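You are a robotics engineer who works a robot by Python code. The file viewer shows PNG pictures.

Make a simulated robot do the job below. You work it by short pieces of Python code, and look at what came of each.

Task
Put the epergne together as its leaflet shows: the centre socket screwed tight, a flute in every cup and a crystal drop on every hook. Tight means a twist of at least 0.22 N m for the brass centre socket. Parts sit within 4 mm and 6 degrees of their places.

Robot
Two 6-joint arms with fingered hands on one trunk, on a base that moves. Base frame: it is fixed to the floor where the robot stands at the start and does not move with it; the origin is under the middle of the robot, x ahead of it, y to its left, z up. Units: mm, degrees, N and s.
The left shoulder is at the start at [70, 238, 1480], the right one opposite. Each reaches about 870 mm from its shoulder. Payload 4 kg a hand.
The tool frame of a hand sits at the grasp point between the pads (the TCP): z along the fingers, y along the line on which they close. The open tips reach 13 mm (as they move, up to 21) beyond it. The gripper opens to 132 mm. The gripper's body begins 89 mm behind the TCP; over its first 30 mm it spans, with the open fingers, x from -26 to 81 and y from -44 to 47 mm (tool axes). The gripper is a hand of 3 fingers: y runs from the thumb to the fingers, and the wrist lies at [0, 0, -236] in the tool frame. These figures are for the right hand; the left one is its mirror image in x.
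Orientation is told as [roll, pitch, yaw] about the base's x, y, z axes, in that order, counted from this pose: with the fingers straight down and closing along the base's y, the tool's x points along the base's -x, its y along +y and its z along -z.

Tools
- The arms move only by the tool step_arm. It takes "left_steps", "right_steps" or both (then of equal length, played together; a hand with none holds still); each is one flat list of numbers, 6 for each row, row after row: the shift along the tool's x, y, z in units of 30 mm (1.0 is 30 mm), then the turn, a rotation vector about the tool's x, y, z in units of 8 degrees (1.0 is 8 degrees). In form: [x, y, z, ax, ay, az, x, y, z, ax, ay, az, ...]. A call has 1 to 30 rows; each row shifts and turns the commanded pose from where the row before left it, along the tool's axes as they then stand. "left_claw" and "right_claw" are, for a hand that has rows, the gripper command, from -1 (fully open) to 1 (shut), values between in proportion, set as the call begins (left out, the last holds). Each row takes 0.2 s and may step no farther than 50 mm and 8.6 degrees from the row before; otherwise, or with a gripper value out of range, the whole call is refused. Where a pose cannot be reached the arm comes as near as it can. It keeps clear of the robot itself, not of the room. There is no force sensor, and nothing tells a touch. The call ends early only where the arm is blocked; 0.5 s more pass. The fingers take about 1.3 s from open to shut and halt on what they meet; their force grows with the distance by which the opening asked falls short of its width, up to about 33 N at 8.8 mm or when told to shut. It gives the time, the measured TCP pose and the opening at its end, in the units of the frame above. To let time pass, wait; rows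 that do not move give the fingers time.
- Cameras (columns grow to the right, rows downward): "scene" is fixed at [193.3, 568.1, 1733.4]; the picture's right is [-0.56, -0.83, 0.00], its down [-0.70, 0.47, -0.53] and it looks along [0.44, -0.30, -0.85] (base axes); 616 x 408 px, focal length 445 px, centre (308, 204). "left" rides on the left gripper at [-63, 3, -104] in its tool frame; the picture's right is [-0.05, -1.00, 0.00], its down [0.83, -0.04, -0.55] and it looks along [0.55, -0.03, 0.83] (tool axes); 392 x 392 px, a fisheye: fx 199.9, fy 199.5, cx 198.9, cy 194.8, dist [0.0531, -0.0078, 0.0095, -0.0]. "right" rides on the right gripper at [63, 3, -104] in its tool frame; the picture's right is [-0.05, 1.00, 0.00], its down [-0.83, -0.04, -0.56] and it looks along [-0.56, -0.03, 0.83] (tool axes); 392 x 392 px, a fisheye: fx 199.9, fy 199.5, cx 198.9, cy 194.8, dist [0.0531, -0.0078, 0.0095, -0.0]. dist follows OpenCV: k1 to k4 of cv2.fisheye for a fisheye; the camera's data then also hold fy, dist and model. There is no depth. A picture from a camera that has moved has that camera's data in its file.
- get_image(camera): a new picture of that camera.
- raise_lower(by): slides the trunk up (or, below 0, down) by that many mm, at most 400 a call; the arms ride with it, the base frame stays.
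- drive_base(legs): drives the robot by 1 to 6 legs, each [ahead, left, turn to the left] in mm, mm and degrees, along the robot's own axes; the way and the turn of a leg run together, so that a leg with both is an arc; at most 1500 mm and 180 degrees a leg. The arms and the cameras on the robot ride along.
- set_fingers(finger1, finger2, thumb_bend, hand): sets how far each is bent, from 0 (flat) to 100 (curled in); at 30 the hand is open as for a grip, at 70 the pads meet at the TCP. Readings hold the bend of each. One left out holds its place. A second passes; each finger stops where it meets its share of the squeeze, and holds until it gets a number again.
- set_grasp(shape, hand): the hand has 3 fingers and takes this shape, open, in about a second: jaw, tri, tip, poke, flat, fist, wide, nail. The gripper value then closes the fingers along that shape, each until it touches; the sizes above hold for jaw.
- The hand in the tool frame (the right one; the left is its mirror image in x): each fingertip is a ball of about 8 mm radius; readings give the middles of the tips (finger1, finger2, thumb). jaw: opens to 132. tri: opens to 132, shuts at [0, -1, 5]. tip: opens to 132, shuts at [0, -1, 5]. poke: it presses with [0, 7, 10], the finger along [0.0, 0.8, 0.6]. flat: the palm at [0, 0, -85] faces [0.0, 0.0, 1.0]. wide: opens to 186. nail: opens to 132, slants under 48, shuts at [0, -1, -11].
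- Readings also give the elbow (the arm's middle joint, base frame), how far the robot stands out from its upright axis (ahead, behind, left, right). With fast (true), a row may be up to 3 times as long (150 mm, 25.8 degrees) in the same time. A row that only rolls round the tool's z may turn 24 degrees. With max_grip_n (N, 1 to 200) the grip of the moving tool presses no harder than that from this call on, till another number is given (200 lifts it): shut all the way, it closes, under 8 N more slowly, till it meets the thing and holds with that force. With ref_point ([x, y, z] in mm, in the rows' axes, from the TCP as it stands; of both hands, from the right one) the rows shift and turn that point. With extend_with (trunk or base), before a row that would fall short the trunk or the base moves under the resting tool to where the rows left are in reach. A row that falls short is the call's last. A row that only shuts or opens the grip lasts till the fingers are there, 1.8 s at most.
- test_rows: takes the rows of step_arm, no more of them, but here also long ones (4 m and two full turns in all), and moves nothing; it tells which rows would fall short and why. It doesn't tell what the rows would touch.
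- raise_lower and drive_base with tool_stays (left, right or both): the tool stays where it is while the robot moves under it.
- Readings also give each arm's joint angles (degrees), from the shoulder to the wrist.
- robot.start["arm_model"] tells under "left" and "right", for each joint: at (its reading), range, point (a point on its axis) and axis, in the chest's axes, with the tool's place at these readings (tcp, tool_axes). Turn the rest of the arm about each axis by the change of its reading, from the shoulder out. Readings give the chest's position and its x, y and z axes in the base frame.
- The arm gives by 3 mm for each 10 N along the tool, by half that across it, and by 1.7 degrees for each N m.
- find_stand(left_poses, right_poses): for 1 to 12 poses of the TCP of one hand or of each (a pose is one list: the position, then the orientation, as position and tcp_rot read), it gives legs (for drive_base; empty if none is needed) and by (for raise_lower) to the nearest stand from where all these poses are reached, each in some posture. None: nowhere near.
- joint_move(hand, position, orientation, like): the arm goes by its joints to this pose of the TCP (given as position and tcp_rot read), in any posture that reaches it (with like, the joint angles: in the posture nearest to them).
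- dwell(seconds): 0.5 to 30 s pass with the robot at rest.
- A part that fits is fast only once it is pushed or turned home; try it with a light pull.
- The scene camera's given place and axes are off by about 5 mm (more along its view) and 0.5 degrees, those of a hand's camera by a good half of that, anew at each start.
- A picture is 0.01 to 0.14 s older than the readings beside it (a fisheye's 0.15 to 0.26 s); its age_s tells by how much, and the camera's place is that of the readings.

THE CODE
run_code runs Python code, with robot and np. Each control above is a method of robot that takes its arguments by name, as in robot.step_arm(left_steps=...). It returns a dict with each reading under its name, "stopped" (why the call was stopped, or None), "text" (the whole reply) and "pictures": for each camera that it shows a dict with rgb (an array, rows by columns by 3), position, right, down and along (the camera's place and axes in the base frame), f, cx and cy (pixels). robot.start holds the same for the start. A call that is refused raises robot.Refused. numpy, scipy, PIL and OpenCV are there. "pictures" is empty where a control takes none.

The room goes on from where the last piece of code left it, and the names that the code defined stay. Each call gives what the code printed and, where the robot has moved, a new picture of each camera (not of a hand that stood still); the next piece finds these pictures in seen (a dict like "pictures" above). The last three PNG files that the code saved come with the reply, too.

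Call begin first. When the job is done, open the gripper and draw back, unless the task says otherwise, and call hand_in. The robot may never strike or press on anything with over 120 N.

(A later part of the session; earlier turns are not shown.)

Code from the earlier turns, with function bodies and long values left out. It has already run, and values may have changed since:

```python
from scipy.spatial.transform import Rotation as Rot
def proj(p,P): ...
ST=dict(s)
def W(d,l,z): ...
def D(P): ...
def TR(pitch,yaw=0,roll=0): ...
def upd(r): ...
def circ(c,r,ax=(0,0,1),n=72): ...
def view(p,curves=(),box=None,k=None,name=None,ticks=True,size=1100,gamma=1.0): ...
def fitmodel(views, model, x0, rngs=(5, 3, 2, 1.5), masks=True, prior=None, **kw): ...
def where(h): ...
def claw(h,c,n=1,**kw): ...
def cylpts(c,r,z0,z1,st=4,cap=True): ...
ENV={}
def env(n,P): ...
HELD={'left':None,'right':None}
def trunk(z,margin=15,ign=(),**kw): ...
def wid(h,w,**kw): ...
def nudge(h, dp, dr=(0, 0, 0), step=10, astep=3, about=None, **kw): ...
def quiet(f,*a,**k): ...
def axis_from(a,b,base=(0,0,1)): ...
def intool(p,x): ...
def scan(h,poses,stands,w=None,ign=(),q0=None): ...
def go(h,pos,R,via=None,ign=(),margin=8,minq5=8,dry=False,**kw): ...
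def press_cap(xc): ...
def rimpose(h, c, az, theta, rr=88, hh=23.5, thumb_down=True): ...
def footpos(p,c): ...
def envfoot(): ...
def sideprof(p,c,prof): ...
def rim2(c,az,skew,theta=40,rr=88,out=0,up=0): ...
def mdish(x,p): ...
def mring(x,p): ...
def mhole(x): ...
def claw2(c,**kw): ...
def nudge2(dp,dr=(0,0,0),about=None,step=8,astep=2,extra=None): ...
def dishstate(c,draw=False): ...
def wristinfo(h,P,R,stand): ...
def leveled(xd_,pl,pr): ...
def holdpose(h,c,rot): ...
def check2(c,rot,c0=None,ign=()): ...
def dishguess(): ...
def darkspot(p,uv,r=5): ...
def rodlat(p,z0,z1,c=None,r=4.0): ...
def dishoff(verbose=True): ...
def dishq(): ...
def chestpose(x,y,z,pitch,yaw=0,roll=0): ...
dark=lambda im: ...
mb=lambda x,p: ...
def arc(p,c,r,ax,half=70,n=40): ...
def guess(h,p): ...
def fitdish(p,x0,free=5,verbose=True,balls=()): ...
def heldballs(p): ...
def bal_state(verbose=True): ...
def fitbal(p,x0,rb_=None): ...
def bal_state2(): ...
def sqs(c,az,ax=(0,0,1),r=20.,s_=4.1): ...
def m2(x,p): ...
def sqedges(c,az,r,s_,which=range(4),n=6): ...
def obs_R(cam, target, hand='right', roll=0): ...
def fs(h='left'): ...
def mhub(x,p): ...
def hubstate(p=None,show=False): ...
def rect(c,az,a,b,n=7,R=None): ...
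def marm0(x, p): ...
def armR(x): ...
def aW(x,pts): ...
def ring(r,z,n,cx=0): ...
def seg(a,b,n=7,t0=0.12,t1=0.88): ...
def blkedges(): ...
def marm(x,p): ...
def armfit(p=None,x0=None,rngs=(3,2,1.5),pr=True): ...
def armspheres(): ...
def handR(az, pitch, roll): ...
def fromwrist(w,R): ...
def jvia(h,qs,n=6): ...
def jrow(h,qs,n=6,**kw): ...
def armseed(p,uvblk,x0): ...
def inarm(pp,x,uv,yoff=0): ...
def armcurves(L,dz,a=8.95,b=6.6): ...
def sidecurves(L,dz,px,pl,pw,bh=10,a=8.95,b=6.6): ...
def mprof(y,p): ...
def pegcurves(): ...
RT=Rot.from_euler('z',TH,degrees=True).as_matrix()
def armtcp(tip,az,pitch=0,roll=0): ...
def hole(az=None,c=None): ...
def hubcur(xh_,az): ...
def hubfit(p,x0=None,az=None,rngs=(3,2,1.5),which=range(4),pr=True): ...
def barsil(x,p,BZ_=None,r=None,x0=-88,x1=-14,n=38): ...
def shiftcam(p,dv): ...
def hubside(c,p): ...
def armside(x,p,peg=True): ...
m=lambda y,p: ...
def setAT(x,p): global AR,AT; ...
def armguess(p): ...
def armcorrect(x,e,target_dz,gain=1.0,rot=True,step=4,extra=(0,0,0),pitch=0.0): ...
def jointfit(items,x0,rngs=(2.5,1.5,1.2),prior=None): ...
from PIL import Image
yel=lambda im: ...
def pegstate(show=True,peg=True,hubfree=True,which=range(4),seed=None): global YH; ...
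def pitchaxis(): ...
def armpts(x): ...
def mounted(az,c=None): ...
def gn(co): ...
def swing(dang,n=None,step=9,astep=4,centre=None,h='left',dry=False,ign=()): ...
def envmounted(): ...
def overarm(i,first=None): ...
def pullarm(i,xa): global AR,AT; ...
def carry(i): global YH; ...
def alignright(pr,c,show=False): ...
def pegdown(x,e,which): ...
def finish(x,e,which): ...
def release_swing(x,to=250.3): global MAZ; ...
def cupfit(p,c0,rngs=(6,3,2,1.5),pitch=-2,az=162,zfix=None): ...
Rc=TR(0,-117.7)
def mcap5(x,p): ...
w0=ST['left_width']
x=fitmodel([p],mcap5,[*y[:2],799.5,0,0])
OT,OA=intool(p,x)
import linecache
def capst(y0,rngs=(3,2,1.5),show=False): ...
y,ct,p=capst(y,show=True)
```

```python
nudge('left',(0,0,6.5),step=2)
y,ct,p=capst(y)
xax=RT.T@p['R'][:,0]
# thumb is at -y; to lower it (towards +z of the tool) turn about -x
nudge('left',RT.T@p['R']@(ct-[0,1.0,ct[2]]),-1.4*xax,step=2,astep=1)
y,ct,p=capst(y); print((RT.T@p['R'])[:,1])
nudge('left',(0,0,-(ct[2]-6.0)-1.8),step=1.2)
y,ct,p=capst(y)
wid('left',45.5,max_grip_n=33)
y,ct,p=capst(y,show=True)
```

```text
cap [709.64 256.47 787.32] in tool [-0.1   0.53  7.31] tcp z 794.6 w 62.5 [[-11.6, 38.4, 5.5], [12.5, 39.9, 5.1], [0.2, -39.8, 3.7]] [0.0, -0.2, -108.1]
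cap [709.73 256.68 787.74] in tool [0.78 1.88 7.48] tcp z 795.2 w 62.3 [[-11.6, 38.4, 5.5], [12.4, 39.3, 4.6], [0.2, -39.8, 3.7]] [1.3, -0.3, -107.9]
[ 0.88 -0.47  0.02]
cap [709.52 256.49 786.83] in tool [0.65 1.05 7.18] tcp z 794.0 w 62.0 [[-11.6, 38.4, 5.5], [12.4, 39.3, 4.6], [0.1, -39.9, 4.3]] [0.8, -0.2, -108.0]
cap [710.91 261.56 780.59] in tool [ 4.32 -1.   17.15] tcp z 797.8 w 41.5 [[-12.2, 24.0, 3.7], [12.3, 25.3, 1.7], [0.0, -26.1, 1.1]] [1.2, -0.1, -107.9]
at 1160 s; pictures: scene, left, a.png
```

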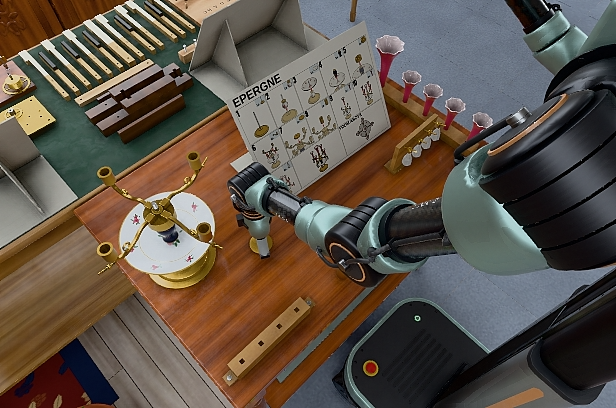

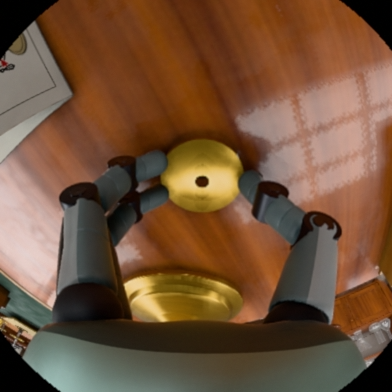

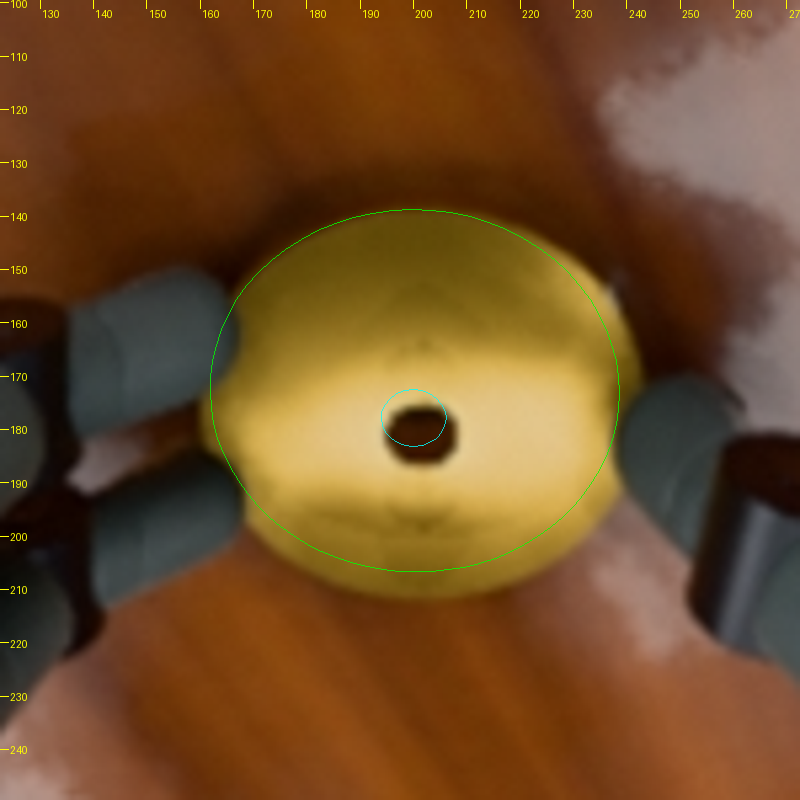

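```python
wid('left',66)
go('left',(710,256,840),Rc,ign=('cap','table'),step=15)
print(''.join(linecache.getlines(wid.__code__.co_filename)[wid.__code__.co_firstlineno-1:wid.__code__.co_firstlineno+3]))
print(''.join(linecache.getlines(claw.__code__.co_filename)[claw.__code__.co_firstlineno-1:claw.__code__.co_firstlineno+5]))
upd(robot.set_grasp(shape='nail',hand='left'))
ims=[]
for w in (70,60,55,50,45,40,30):
    wid('left',w); print(w,ST['left_width'],ST['left_fingertips'],ST['left_bend'])
    if w in (60,50,40,30): ims.append(fs()['rgb'][130:250,70:330])
Image.fromarray(np.vstack(ims)).resize((260*3,480*3),Image.BICUBIC).save('a.png')
```

```text
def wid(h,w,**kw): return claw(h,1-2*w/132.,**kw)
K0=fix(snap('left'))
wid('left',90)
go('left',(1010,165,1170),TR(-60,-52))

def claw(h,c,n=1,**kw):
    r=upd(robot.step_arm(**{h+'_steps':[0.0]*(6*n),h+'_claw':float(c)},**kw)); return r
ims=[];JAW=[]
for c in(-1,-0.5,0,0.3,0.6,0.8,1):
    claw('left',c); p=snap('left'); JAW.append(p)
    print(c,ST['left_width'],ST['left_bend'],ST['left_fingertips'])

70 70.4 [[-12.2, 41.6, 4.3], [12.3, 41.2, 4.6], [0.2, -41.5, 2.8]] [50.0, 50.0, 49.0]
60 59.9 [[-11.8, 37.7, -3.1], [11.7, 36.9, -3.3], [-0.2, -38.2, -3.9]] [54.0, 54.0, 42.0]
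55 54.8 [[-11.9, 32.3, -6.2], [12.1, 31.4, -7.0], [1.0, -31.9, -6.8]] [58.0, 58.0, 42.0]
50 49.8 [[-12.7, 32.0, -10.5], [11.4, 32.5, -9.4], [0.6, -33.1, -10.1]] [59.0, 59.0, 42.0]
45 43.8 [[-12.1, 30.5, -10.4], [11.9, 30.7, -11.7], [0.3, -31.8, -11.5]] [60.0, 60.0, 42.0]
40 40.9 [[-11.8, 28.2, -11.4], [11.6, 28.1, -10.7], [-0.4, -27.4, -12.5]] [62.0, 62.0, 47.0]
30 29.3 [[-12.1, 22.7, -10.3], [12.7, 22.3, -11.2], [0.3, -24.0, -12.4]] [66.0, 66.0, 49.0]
at 1174 s; pictures: scene, left, a.png
```

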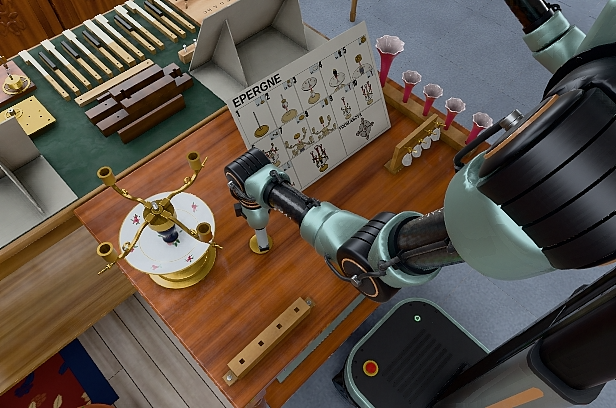

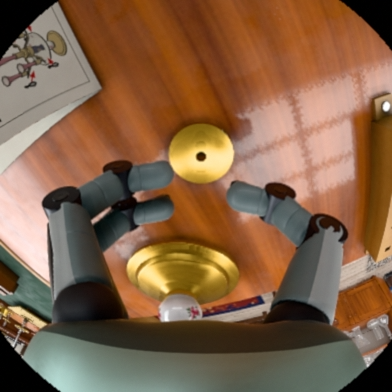

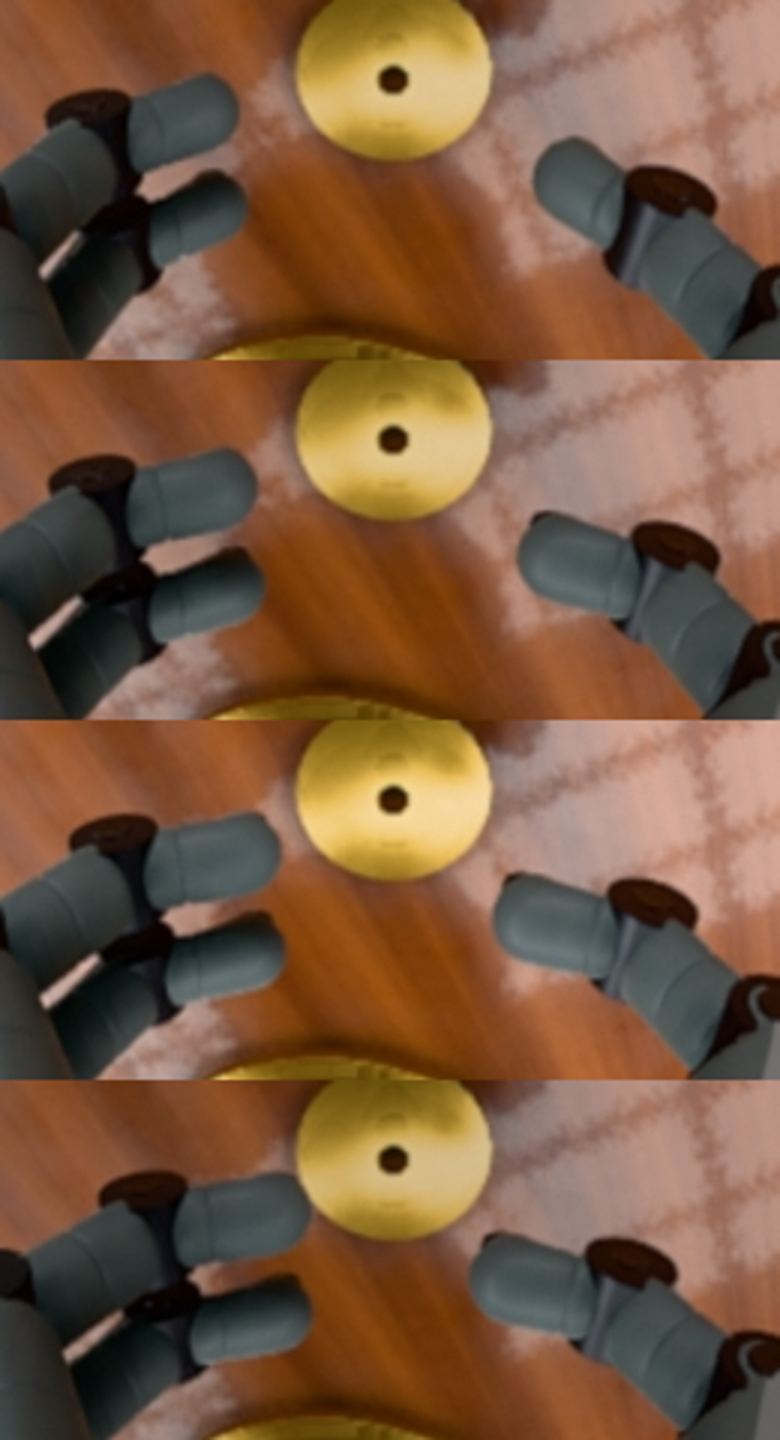

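```python
upd(robot.set_grasp(shape='jaw',hand='left'))
wid('left',60)
y,ct,p=capst([710,256.5,787.5],rngs=(5,3,2,1.5))
Rc2=Rc@Rot.from_euler('x',-0.8,degrees=True).as_matrix()
go('left',(y[0]-1,y[1]+0.5,800),Rc2,ign=('cap','table'),step=15)
y,ct,p=capst(y)
nudge('left',RT.T@p['R']@(ct-[0,1.0,9.0]),step=2)
y,ct,p=capst(y)
nudge('left',RT.T@p['R']@(ct-[0,1.0,7.3]),step=1)
y,ct,p=capst(y)
claw('left',1.0,max_grip_n=5)
y,ct,p=capst(y)
nudge('left',(0,0,8),step=2)
y,ct,p=capst(y+[0,0,4],rngs=(5,3,2,1.5),show=True)
```

```text
cap [707.14 258.21 787.11] in tool [ 1.4  -1.34 49.35] tcp z 836.5 w 59.5 [[-11.6, 37.7, 5.0], [11.8, 37.9, 5.5], [0.0, -39.0, 3.6]] [0.6, -0.2, -108.0]
cap [708.07 258.67 786.7 ] in tool [-1.02 -0.63 12.84] tcp z 799.5 w 59.8 [[-11.6, 37.7, 5.0], [11.8, 37.9, 5.5], [0.0, -39.0, 3.6]] [0.6, 0.2, -107.5]
cap [706.26 258.51 787.16] in tool [0.13 1.11 8.41] tcp z 795.6 w 59.8 [[-11.6, 37.7, 5.0], [11.8, 37.9, 5.5], [0.0, -39.0, 3.6]] [0.6, 0.3, -107.5]
cap [706.97 259.51 786.73] in tool [-0.61  0.97  7.24] tcp z 794.0 w 59.8 [[-11.6, 37.7, 5.0], [11.8, 37.9, 5.5], [0.0, -39.0, 3.6]] [0.6, 0.3, -107.5]
cap [706.66 259.84 786.64] in tool [-0.38  0.53  7.63] tcp z 794.3 w 46.4 [[-12.0, 32.4, 4.5], [11.2, 30.6, 4.2], [0.5, -33.1, 4.4]] [0.5, 0.3, -107.5]
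cap [704.09 259.   787.53] in tool [-0.81 -1.42 17.12] tcp z 804.7 w 15.4 [[-12.0, 15.9, 5.6], [11.6, 15.0, 5.1], [-0.7, -17.9, 3.9]] [0.6, 0.3, -107.5]
at 1184 s; pictures: scene, left, a.png
```

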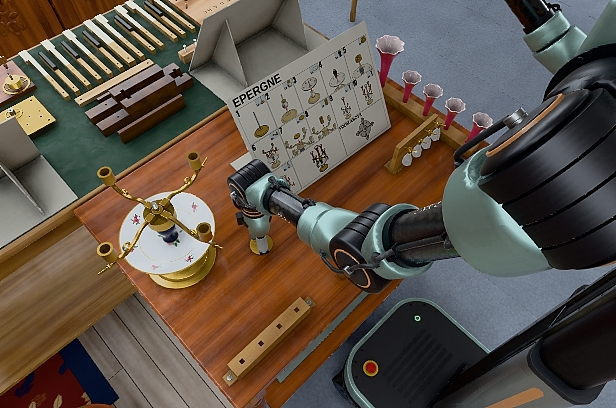

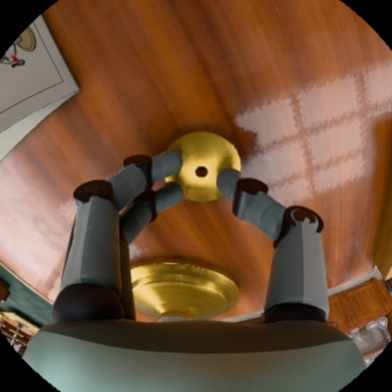

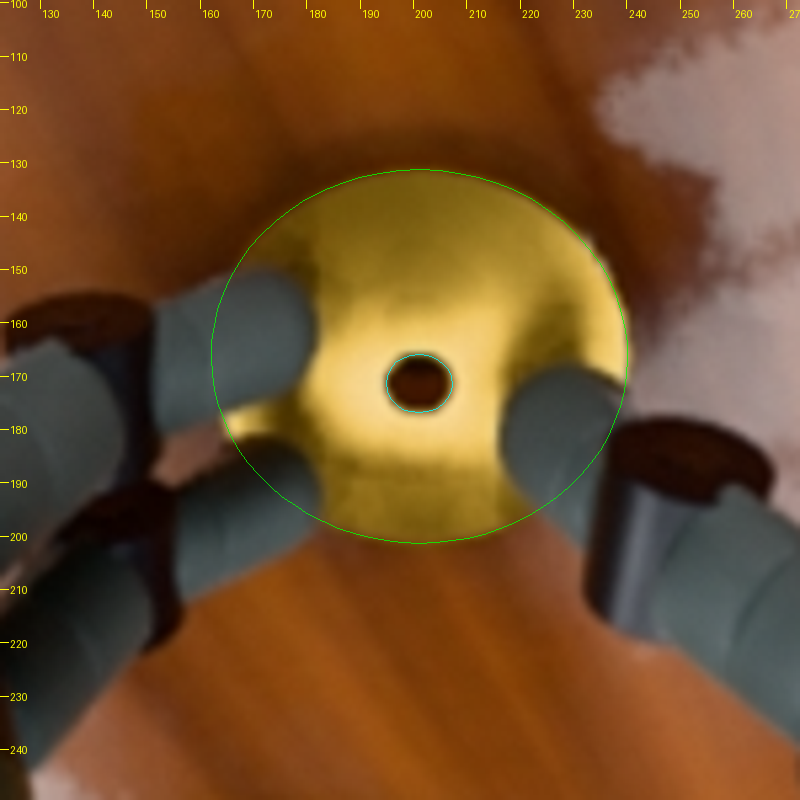

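```python
nudge('left',(0,0,25),step=8)
wid('left',110,max_grip_n=33)
CAP=y[:2].copy(); env('cap',cylpts(CAP,27.5,780,790))
Rv=TR(52,-165)
scan('left',[((CAP[0]-5,CAP[1],825),Rv)],[(219,18,0,1479),(219,18,0,1380),(219,18,0,1300)],w=110)
```

```text
(219, 18, 0, 1479) err 0 [-10.  -5.   0.  68. -67. -16. -20.] [-10.  -5.   0.  68. -67. -16. -20.] minq5 16 {'table': (24.6, 'fing'), 'socket': (30.0, 'cam'), 'cap': (33.4, 'fing'), 'leaflet': (39.2, 'fing'), 'armrack': (41.4, 'cam')}
(219, 18, 0, 1380) err 0 [-18.  -8.   0.  95. -32. -28. -59.] [-18.  -8.   0.  95. -32. -28. -59.] minq5 28 {'table': (24.6, 'fing'), 'socket': (30.0, 'cam'), 'cap': (33.4, 'fing'), 'leaflet': (39.2, 'fing'), 'armrack': (41.4, 'cam')}
(219, 18, 0, 1300) err 0 [-21. -11.   0. 112. -24. -40. -73.] [-21. -11.   0. 112. -24. -40. -73.] minq5 40 {'table': (24.6, 'fing'), 'socket': (30.0, 'cam'), 'cap': (33.4, 'fing'), 'leaflet': (39.2, 'fing'), 'armrack': (41.4, 'cam')}
at 1187 s; pictures: scene, left
```

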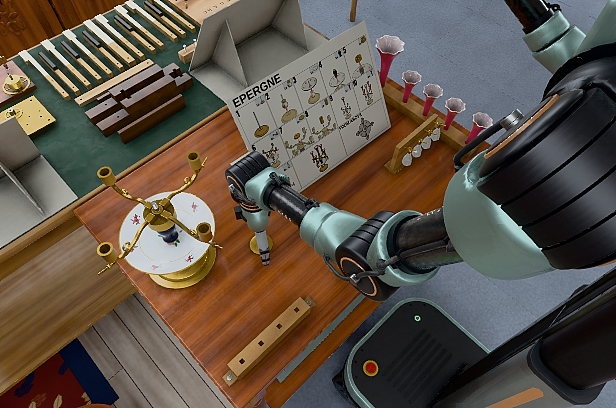

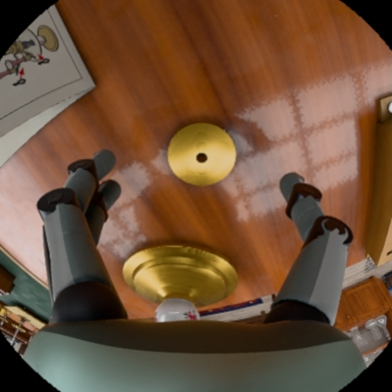

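```python
Rv=TR(50,-180)
go('left',(700,250,860),TR(0,-180),via=[((703,255,850),TR(0,-150))])
trunk(1390,tool_stays='left')
go('left',(CAP[0]+5,CAP[1]-5,824),Rv,via=[((705,250,860),TR(40,-180))],step=15)
where('left')
p=fs(); uv=proj(p,W(*CAP,785)); print(D(p['position']),uv)
view(p,[],(uv[0],uv[1],55),name='a.png',size=1100)
view(p,[circ(W(*CAP,787.5),27.4),circ(W(*CAP,780),27.4),circ(W(*CAP,790.6),4.25)],(uv[0],uv[1],55),name='b.png',size=1100)
```

```text
base d 219 l 18 heading 0.0 chest z 1393
left dlz [709.4 255.1 823. ] rpy [   0.3   50.1 -179.9] w 109.8 q [-16.5, -0.9, 0.0, 93.1, -0.5, -26.4, -90.3]
[584.95 252.67 844.72] [207.76 124.4 ]
at 1194 s; pictures: scene, right, left, a.png, b.png
```

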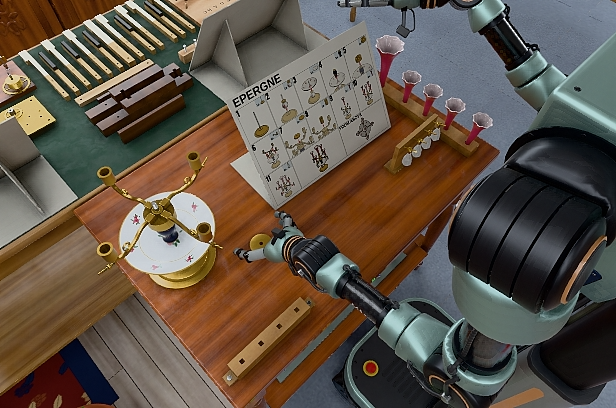

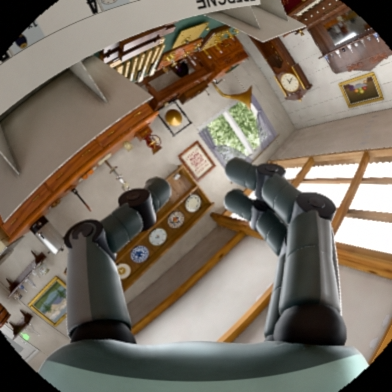

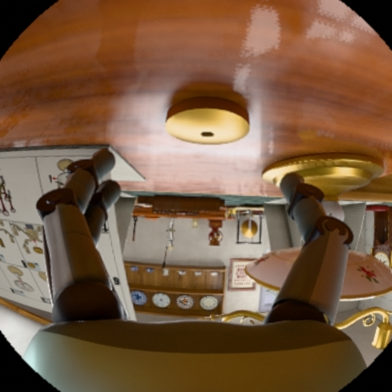

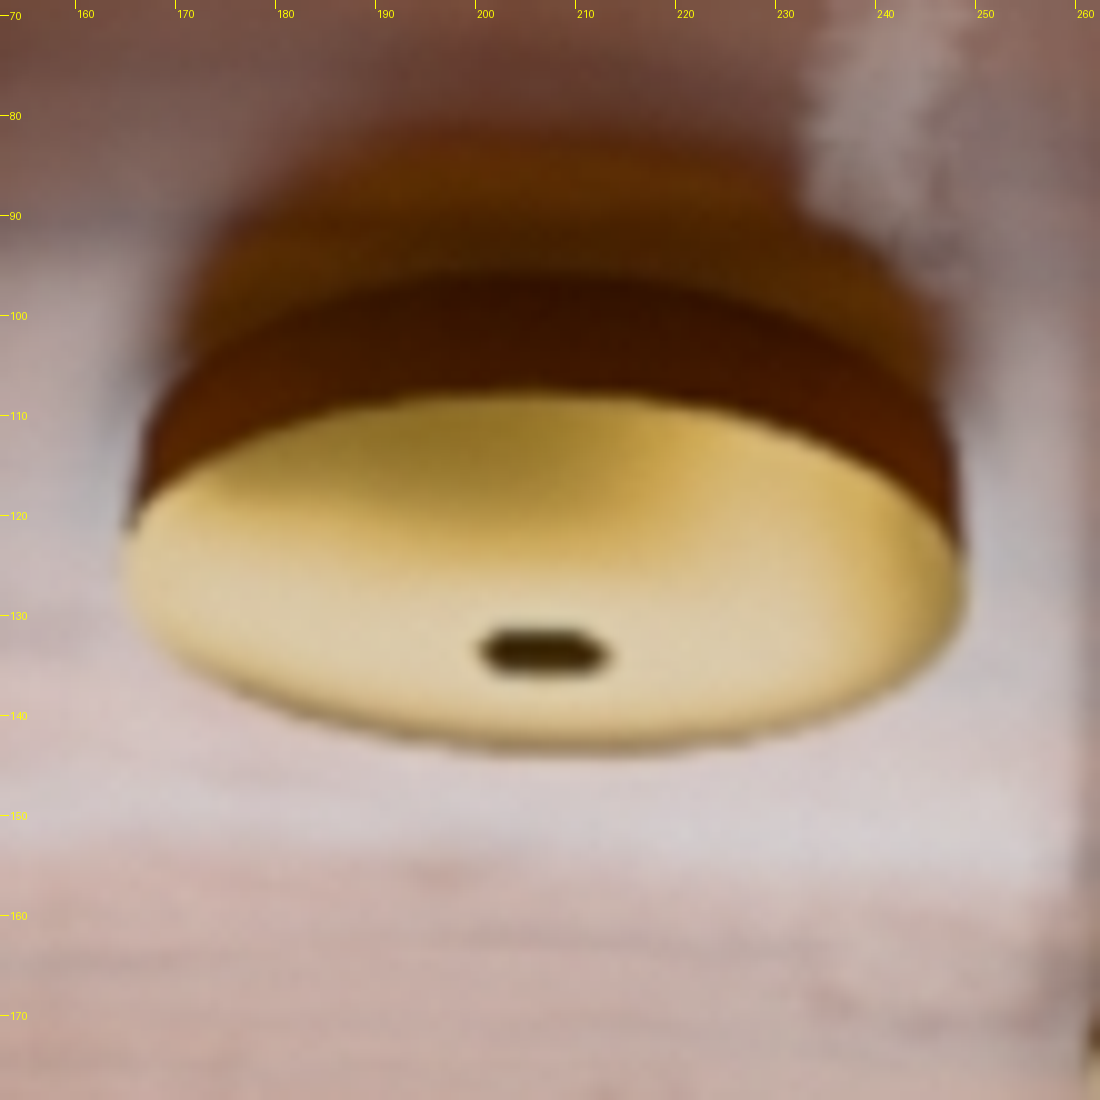

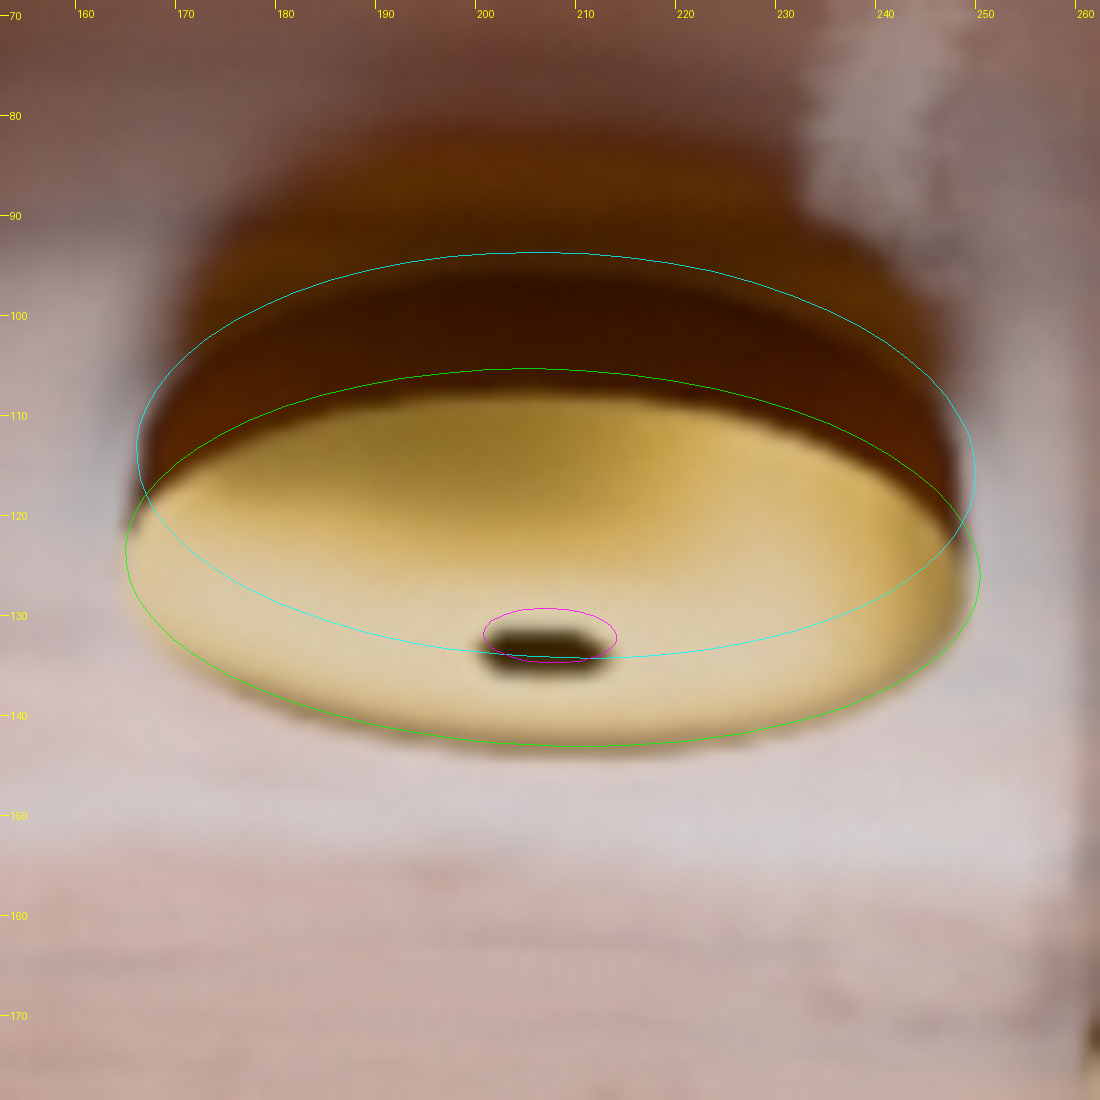

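```python
go('left',(700,250,860),TR(0,-180),via=[((705,250,860),TR(40,-180))],step=15)
go('left',(CAP[0],CAP[1],830),Rc,via=[((703,255,850),TR(0,-150))])
trunk(1460,tool_stays='left')
upd(robot.set_grasp(shape='nail',hand='left'))
wid('left',54)
CR=27.05
def capst(y0,rngs=(3,2,1.5),show=False):
    p=fs(); m=lambda y,p:[circ(W(*y[:3]),CR,n=72),circ(W(y[0],y[1],y[2]+3.3),4.2,n=24)]
    y=quiet(fitmodel,[p],m,y0,rngs=rngs); ct=p['R'].T@(W(*y[:3])-p['P'])
    print('cap',y,'in tool',ct,'tcp z %.1f'%D(p['P'])[2],'w',ST['left_width'],ST['left_fingertips'],ST['left_tcp_rot'][:2])
    if show: view(p,m(y,p),(198,185,85),name='a.png',size=800)
    return y,ct,p
y,ct,p=capst([*CAP,788],rngs=(5,3,2,1.5))
nudge('left',RT.T@p['R']@(ct-[0,1.0,6.0]),step=6)
y,ct,p=capst(y,show=True)
```

```text
base d 219 l 18 heading 0.0 chest z 1456
cap [704.95 259.61 788.57] in tool [ 0.1   0.85 43.12] tcp z 831.7 w 54.1 [[-11.6, 35.2, -6.8], [12.3, 34.8, -7.5], [-0.1, -36.0, -7.6]] [-0.1, 0.2]
cap [704.64 258.74 788.63] in tool [0.77 0.38 6.4 ] tcp z 795.0 w 54.1 [[-11.6, 35.2, -6.8], [12.2, 34.6, -6.2], [-0.1, -36.0, -7.6]] [-0.1, 0.2]
at 1206 s; pictures: scene, right, left, a.png
```

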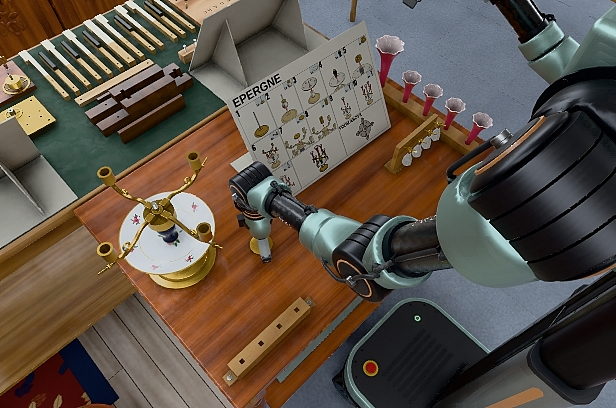

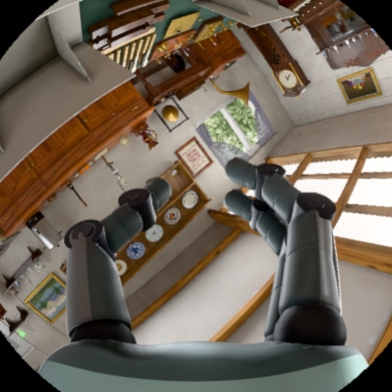

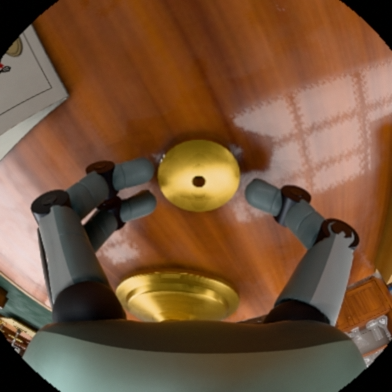

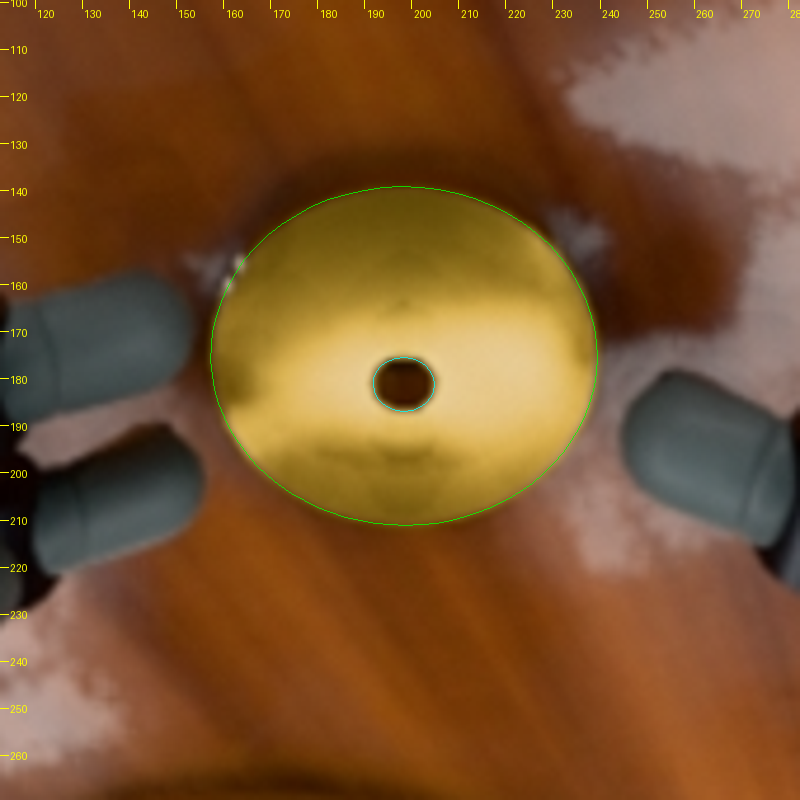

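```python
nudge('left',RT.T@p['R']@(ct-[0,0.3,-2.5]),step=3)
y,ct,p=capst(y)
for i in range(6):
    z0=ct[2]
    nudge('left',(0,0,-1.3),step=1.3)
    y,ct,p=capst(y)
    if i>0 and ct[2]>z0-0.3 and zprev>-0.3: break
    zprev=ct[2]-z0
y,ct,p=capst(y,show=True)
```

```text
cap [705.19 259.26 788.88] in tool [-0.66  1.11 -3.39] tcp z 785.5 w 54.1 [[-11.6, 35.2, -6.8], [12.2, 34.6, -6.2], [-0.1, -36.0, -7.6]] [-0.1, 0.2]
cap [704.69 258.12 789.74] in tool [-1.22  0.92 -4.5 ] tcp z 785.2 w 54.1 [[-11.6, 35.2, -6.8], [12.2, 34.6, -6.2], [-0.1, -36.0, -7.6]] [-0.1, 0.2]
cap [704.02 258.85 788.63] in tool [-0.7   0.35 -5.84] tcp z 782.8 w 54.1 [[-11.6, 35.2, -6.8], [12.2, 34.6, -6.2], [-0.1, -36.0, -7.6]] [-0.1, 0.2]
cap [705.19 258.19 788.61] in tool [-0.53  0.5  -6.72] tcp z 781.9 w 53.8 [[-11.6, 35.2, -6.8], [12.1, 35.3, -7.9], [-0.1, -36.0, -7.6]] [0.0, 0.1]
cap [704.61 258.09 788.8 ] in tool [-0.54  0.92 -6.55] tcp z 782.3 w 53.9 [[-11.6, 35.2, -6.8], [12.1, 35.3, -7.9], [-0.1, -36.0, -7.6]] [-0.1, 0.1]
cap [704.42 258.04 789.26] in tool [-0.52  0.48 -6.64] tcp z 782.6 w 53.8 [[-11.6, 35.2, -6.8], [12.1, 35.3, -7.9], [-0.1, -36.0, -7.6]] [-0.3, 0.2]
cap [704.45 258.09 789.25] in tool [-0.51  0.49 -6.63] tcp z 782.6 w 53.8 [[-11.6, 35.2, -6.8], [12.1, 35.3, -7.9], [-0.1, -36.0, -7.6]] [-0.3, 0.2]
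at 1214 s; pictures: scene, left, a.png
```

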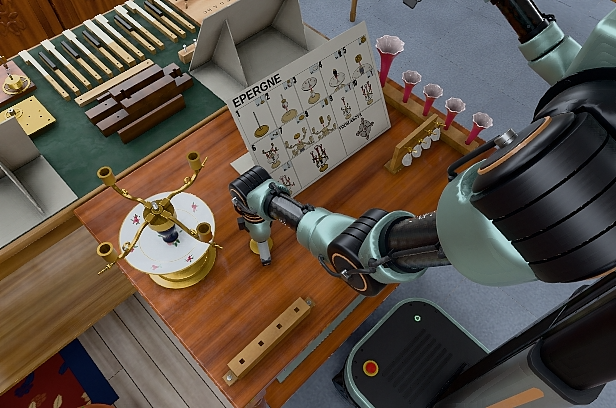

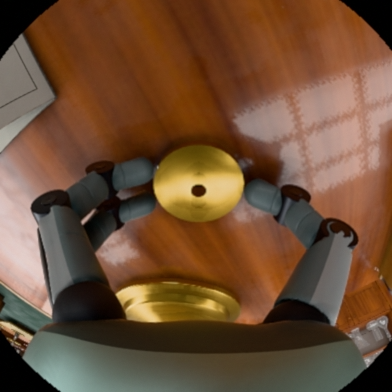

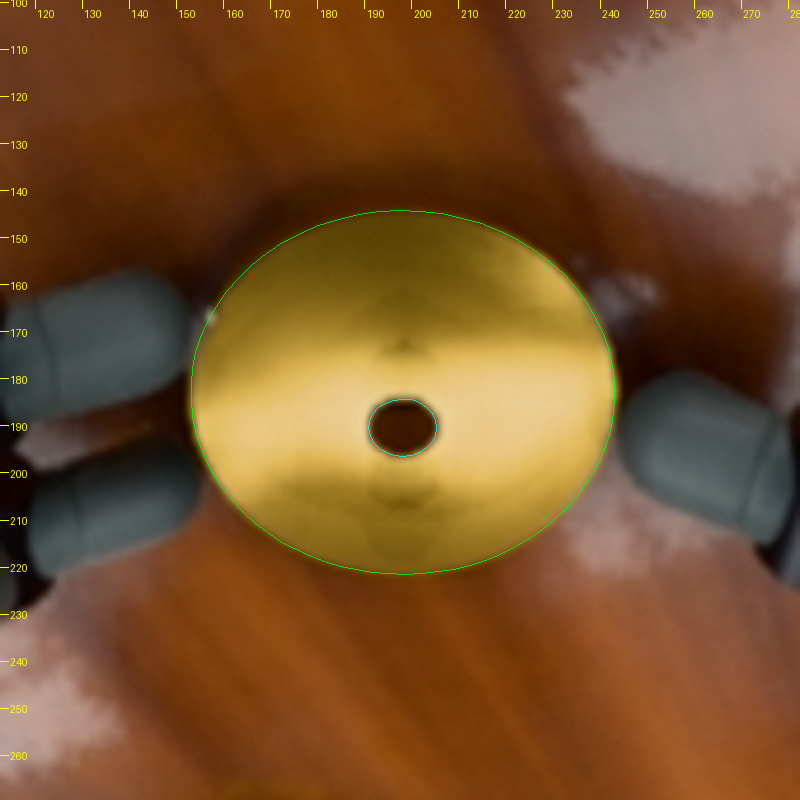

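```python
claw('left',1.0,max_grip_n=8)
y,ct,p=capst(y)
nudge('left',(0,0,-1.0),step=1)
y,ct,p=capst(y)
nudge('left',(0,0,9),step=4.5)
y,ct,p=capst(y+[0,0,4],rngs=(5,3,2,1.5),show=True)
```

```text
cap [704.46 259.35 787.42] in tool [ 0.2   0.46 -9.45] tcp z 778.0 w 47.4 [[-11.7, 30.4, -9.8], [11.6, 31.0, -9.9], [0.2, -32.9, -10.0]] [-0.3, 0.2]
cap [703.87 258.32 788.45] in tool [  0.31   0.45 -10.58] tcp z 777.9 w 47.8 [[-12.1, 30.6, -11.4], [10.9, 30.5, -11.0], [-0.4, -33.5, -11.2]] [-0.2, 0.2]
cap [703.86 259.09 792.02] in tool [-0.15  0.27 -4.78] tcp z 787.2 w 46.0 [[-12.5, 30.0, -10.0], [11.9, 29.8, -10.3], [0.0, -31.8, -11.3]] [-0.1, 0.2]
at 1218 s; pictures: scene, left, a.png
```

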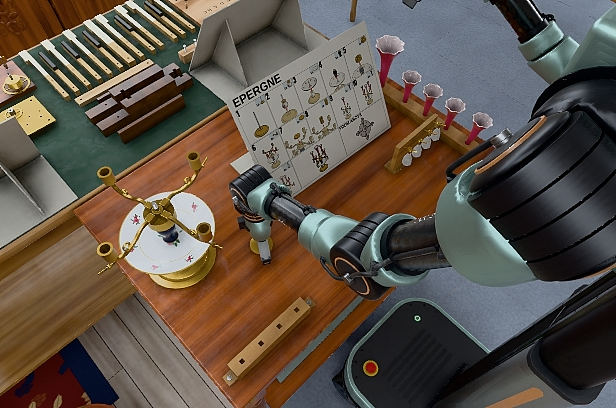

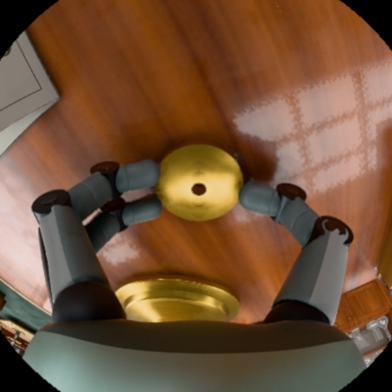

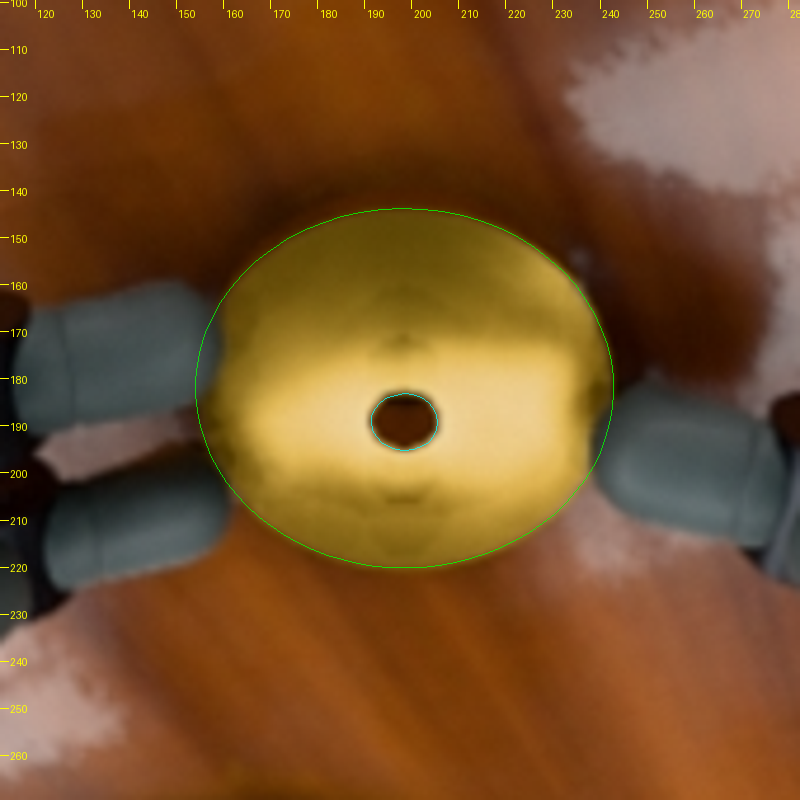

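```python
for i in range(3):
    upd(robot.dwell(seconds=2.0))
    y,ct,p=capst(y)
x=fitmodel([p],lambda x,p:[circ(W(*x[:3]),CR,axis_from(x[3],x[4]),n=72),circ(W(*x[:3])+3.3*axis_from(x[3],x[4]),4.2,axis_from(x[3],x[4]),n=24)],[*y,0,0],rngs=(2,1.5))
```

```text
cap [703.76 259.08 791.72] in tool [-0.2   0.19 -4.59] tcp z 787.1 w 46.0 [[-12.5, 30.0, -10.0], [11.9, 29.8, -10.3], [0.0, -31.8, -11.3]] [-0.1, 0.2]
cap [703.39 259.25 791.79] in tool [-0.22 -0.21 -4.65] tcp z 787.1 w 46.0 [[-12.5, 30.0, -10.0], [12.6, 30.1, -10.6], [0.0, -31.8, -11.3]] [-0.1, 0.2]
cap [703.39 259.26 791.79] in tool [-0.21 -0.22 -4.65] tcp z 787.1 w 46.0 [[-12.5, 30.0, -10.0], [12.6, 30.1, -10.6], [0.0, -31.8, -11.3]] [-0.1, 0.2]
fit [703.53 259.66 791.     0.73   1.16] sd [0.1  0.19 0.37 0.49 0.48] n 89 med 0.14
at 1225 s; pictures: scene
```

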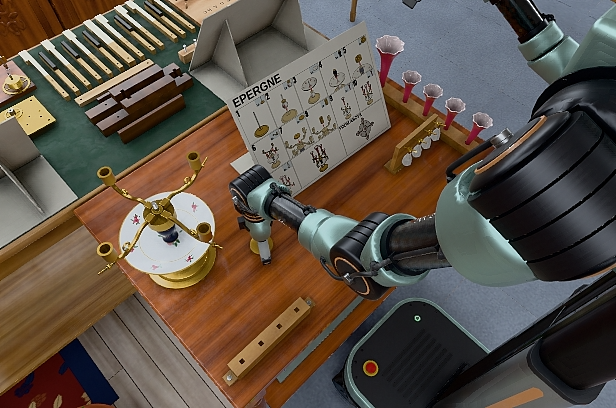

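```python
nudge('left',(0,0,4),step=1)
y,ct,p=capst(y+[0,0,2],rngs=(4,2,1.5))
nudge('left',(0,0,4),step=1)
y,ct,p=capst(y+[0,0,2],rngs=(4,2,1.5),show=True)
```

```text
cap [703.24 259.61 795.25] in tool [-0.19 -0.22 -4.63] tcp z 790.6 w 46.0 [[-12.5, 30.0, -10.0], [12.6, 30.1, -10.6], [0.0, -31.8, -11.3]] [-0.1, 0.2]
cap [704.47 260.07 799.42] in tool [-0.14 -0.23 -4.54] tcp z 794.9 w 46.0 [[-12.5, 30.0, -10.0], [12.6, 30.1, -10.6], [0.0, -31.8, -11.3]] [-0.1, 0.2]
at 1229 s; pictures: scene, left, a.png
```

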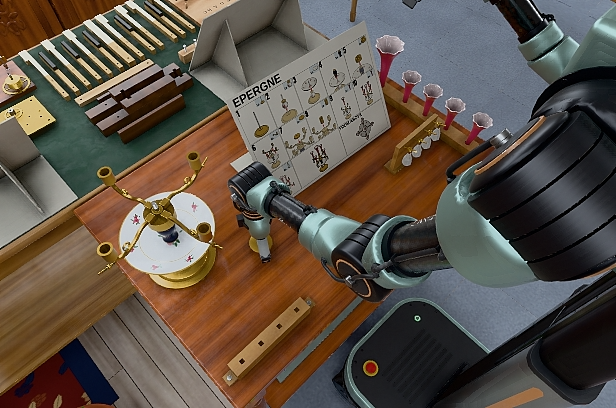

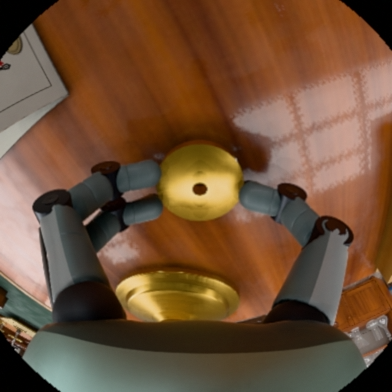

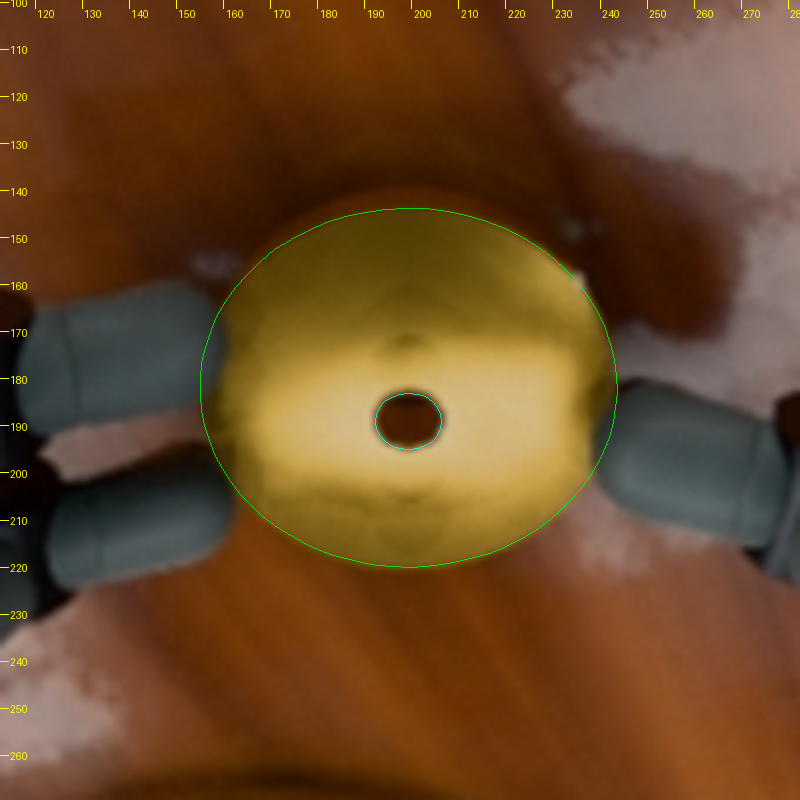

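```python
ENV.pop('cap',None)
HELD['left']=np.array([[np.cos(a)*22,np.sin(a)*22,-1.0,5.0] for a in np.linspace(0,2*np.pi,12,endpoint=False)])
Rk=TR(0,-89)
go('left',(570,320,828),Rk,via=[((690,265,800),Rc),((600,305,805),TR(0,-95))],step=5,astep=1.5,ign=('table',),margin=3)
p=fs(); y,ct,p=capst(D(p['P']+p['R']@ct))
rk=[np.array([W(523.3+s*13.3-0.014*(l_-314),l_,816.3) for l_ in np.linspace(290,420,30)]) for s in (-1,1)]
view(p,rk,None,name='a.png',size=900)
```

```text
Traceback (most recent call last):
  File "code217", line 4, in <module>
    go('left',(570,320,828),Rk,via=[((690,265,800),Rc),((600,305,805),TR(0,-95))],step=5,astep=1.5,ign=('table',),margin=3)
    ~~^^^^^^^^^^^^^^^^^^^^^^^^^^^^^^^^^^^^^^^^^^^^^^^^^^^^^^^^^^^^^^^^^^^^^^^^^^^^^^^^^^^^^^^^^^^^^^^^^^^^^^^^^^^^^^^^^^^^^
  File "code62", line 14, in go
    if E.max()>2 or np.abs(Q[:,5]).min()<minq5 or dq>35 or bad: raise RuntimeError('plan bad: '+msg+' min %s max %s'%(Q.min(0),Q.max(0)))
                                                                ^^^^^^^^^^^^^^^^^^^^^^^^^^^^^^^^^^^^^^^^^^^^^^^^^^^^^^^^^^^^^^^^^^^^^^^^^
RuntimeError: plan bad: err 0.0 minq5 72 dq 3 qend [-10.  10.   0.  91.  10. -81.   1.] clear {'armrack': (1.6, 'fing', 13)} min [-10.02   0.26   0.    56.03   0.18 -81.22 -28.02] max [ 16.14  10.07   0.    91.15  10.07 -72.28   1.2 ]
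at 1229 s; pictures: scene
```

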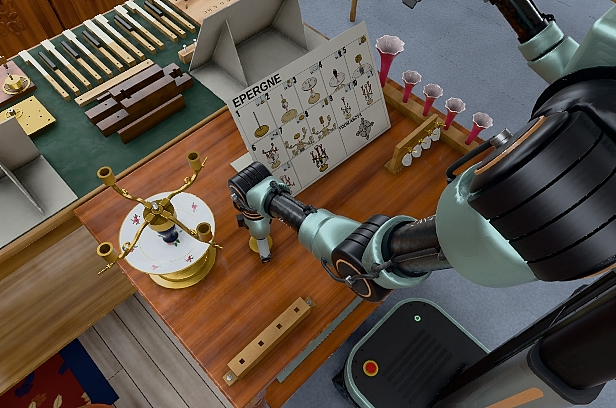

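```python
go('left',(570,325,836),Rk,via=[((690,265,800),Rc),((620,300,812),TR(0,-97))],step=5,astep=1.5,ign=('table',),margin=3)
p=fs(); y,ct,p=capst(D(p['P']+p['R']@ct))
def mrack(y,p): return [np.array([W(y[0]+s*y[1]-0.014*(l_-314),l_,816.3) for l_ in np.linspace(295,335,20)]) for s in (-1,1)]
yr=fitmodel([p],mrack,[523.3,13.3],rngs=(3,2,1.5))
view(p,mrack(yr,p),None,name='a.png',size=900)
```

```text
cap [569.31 323.89 839.01] in tool [-0.11 -0.24 -4.51] tcp z 834.5 w 46.0 [[-12.5, 30.0, -10.0], [12.6, 30.1, -10.6], [0.0, -31.8, -11.3]] [0.1, 0.1]
fit [523.28  15.24] sd [0.18 0.18] n 17 med 0.17
at 1238 s; pictures: scene, left, a.png
```

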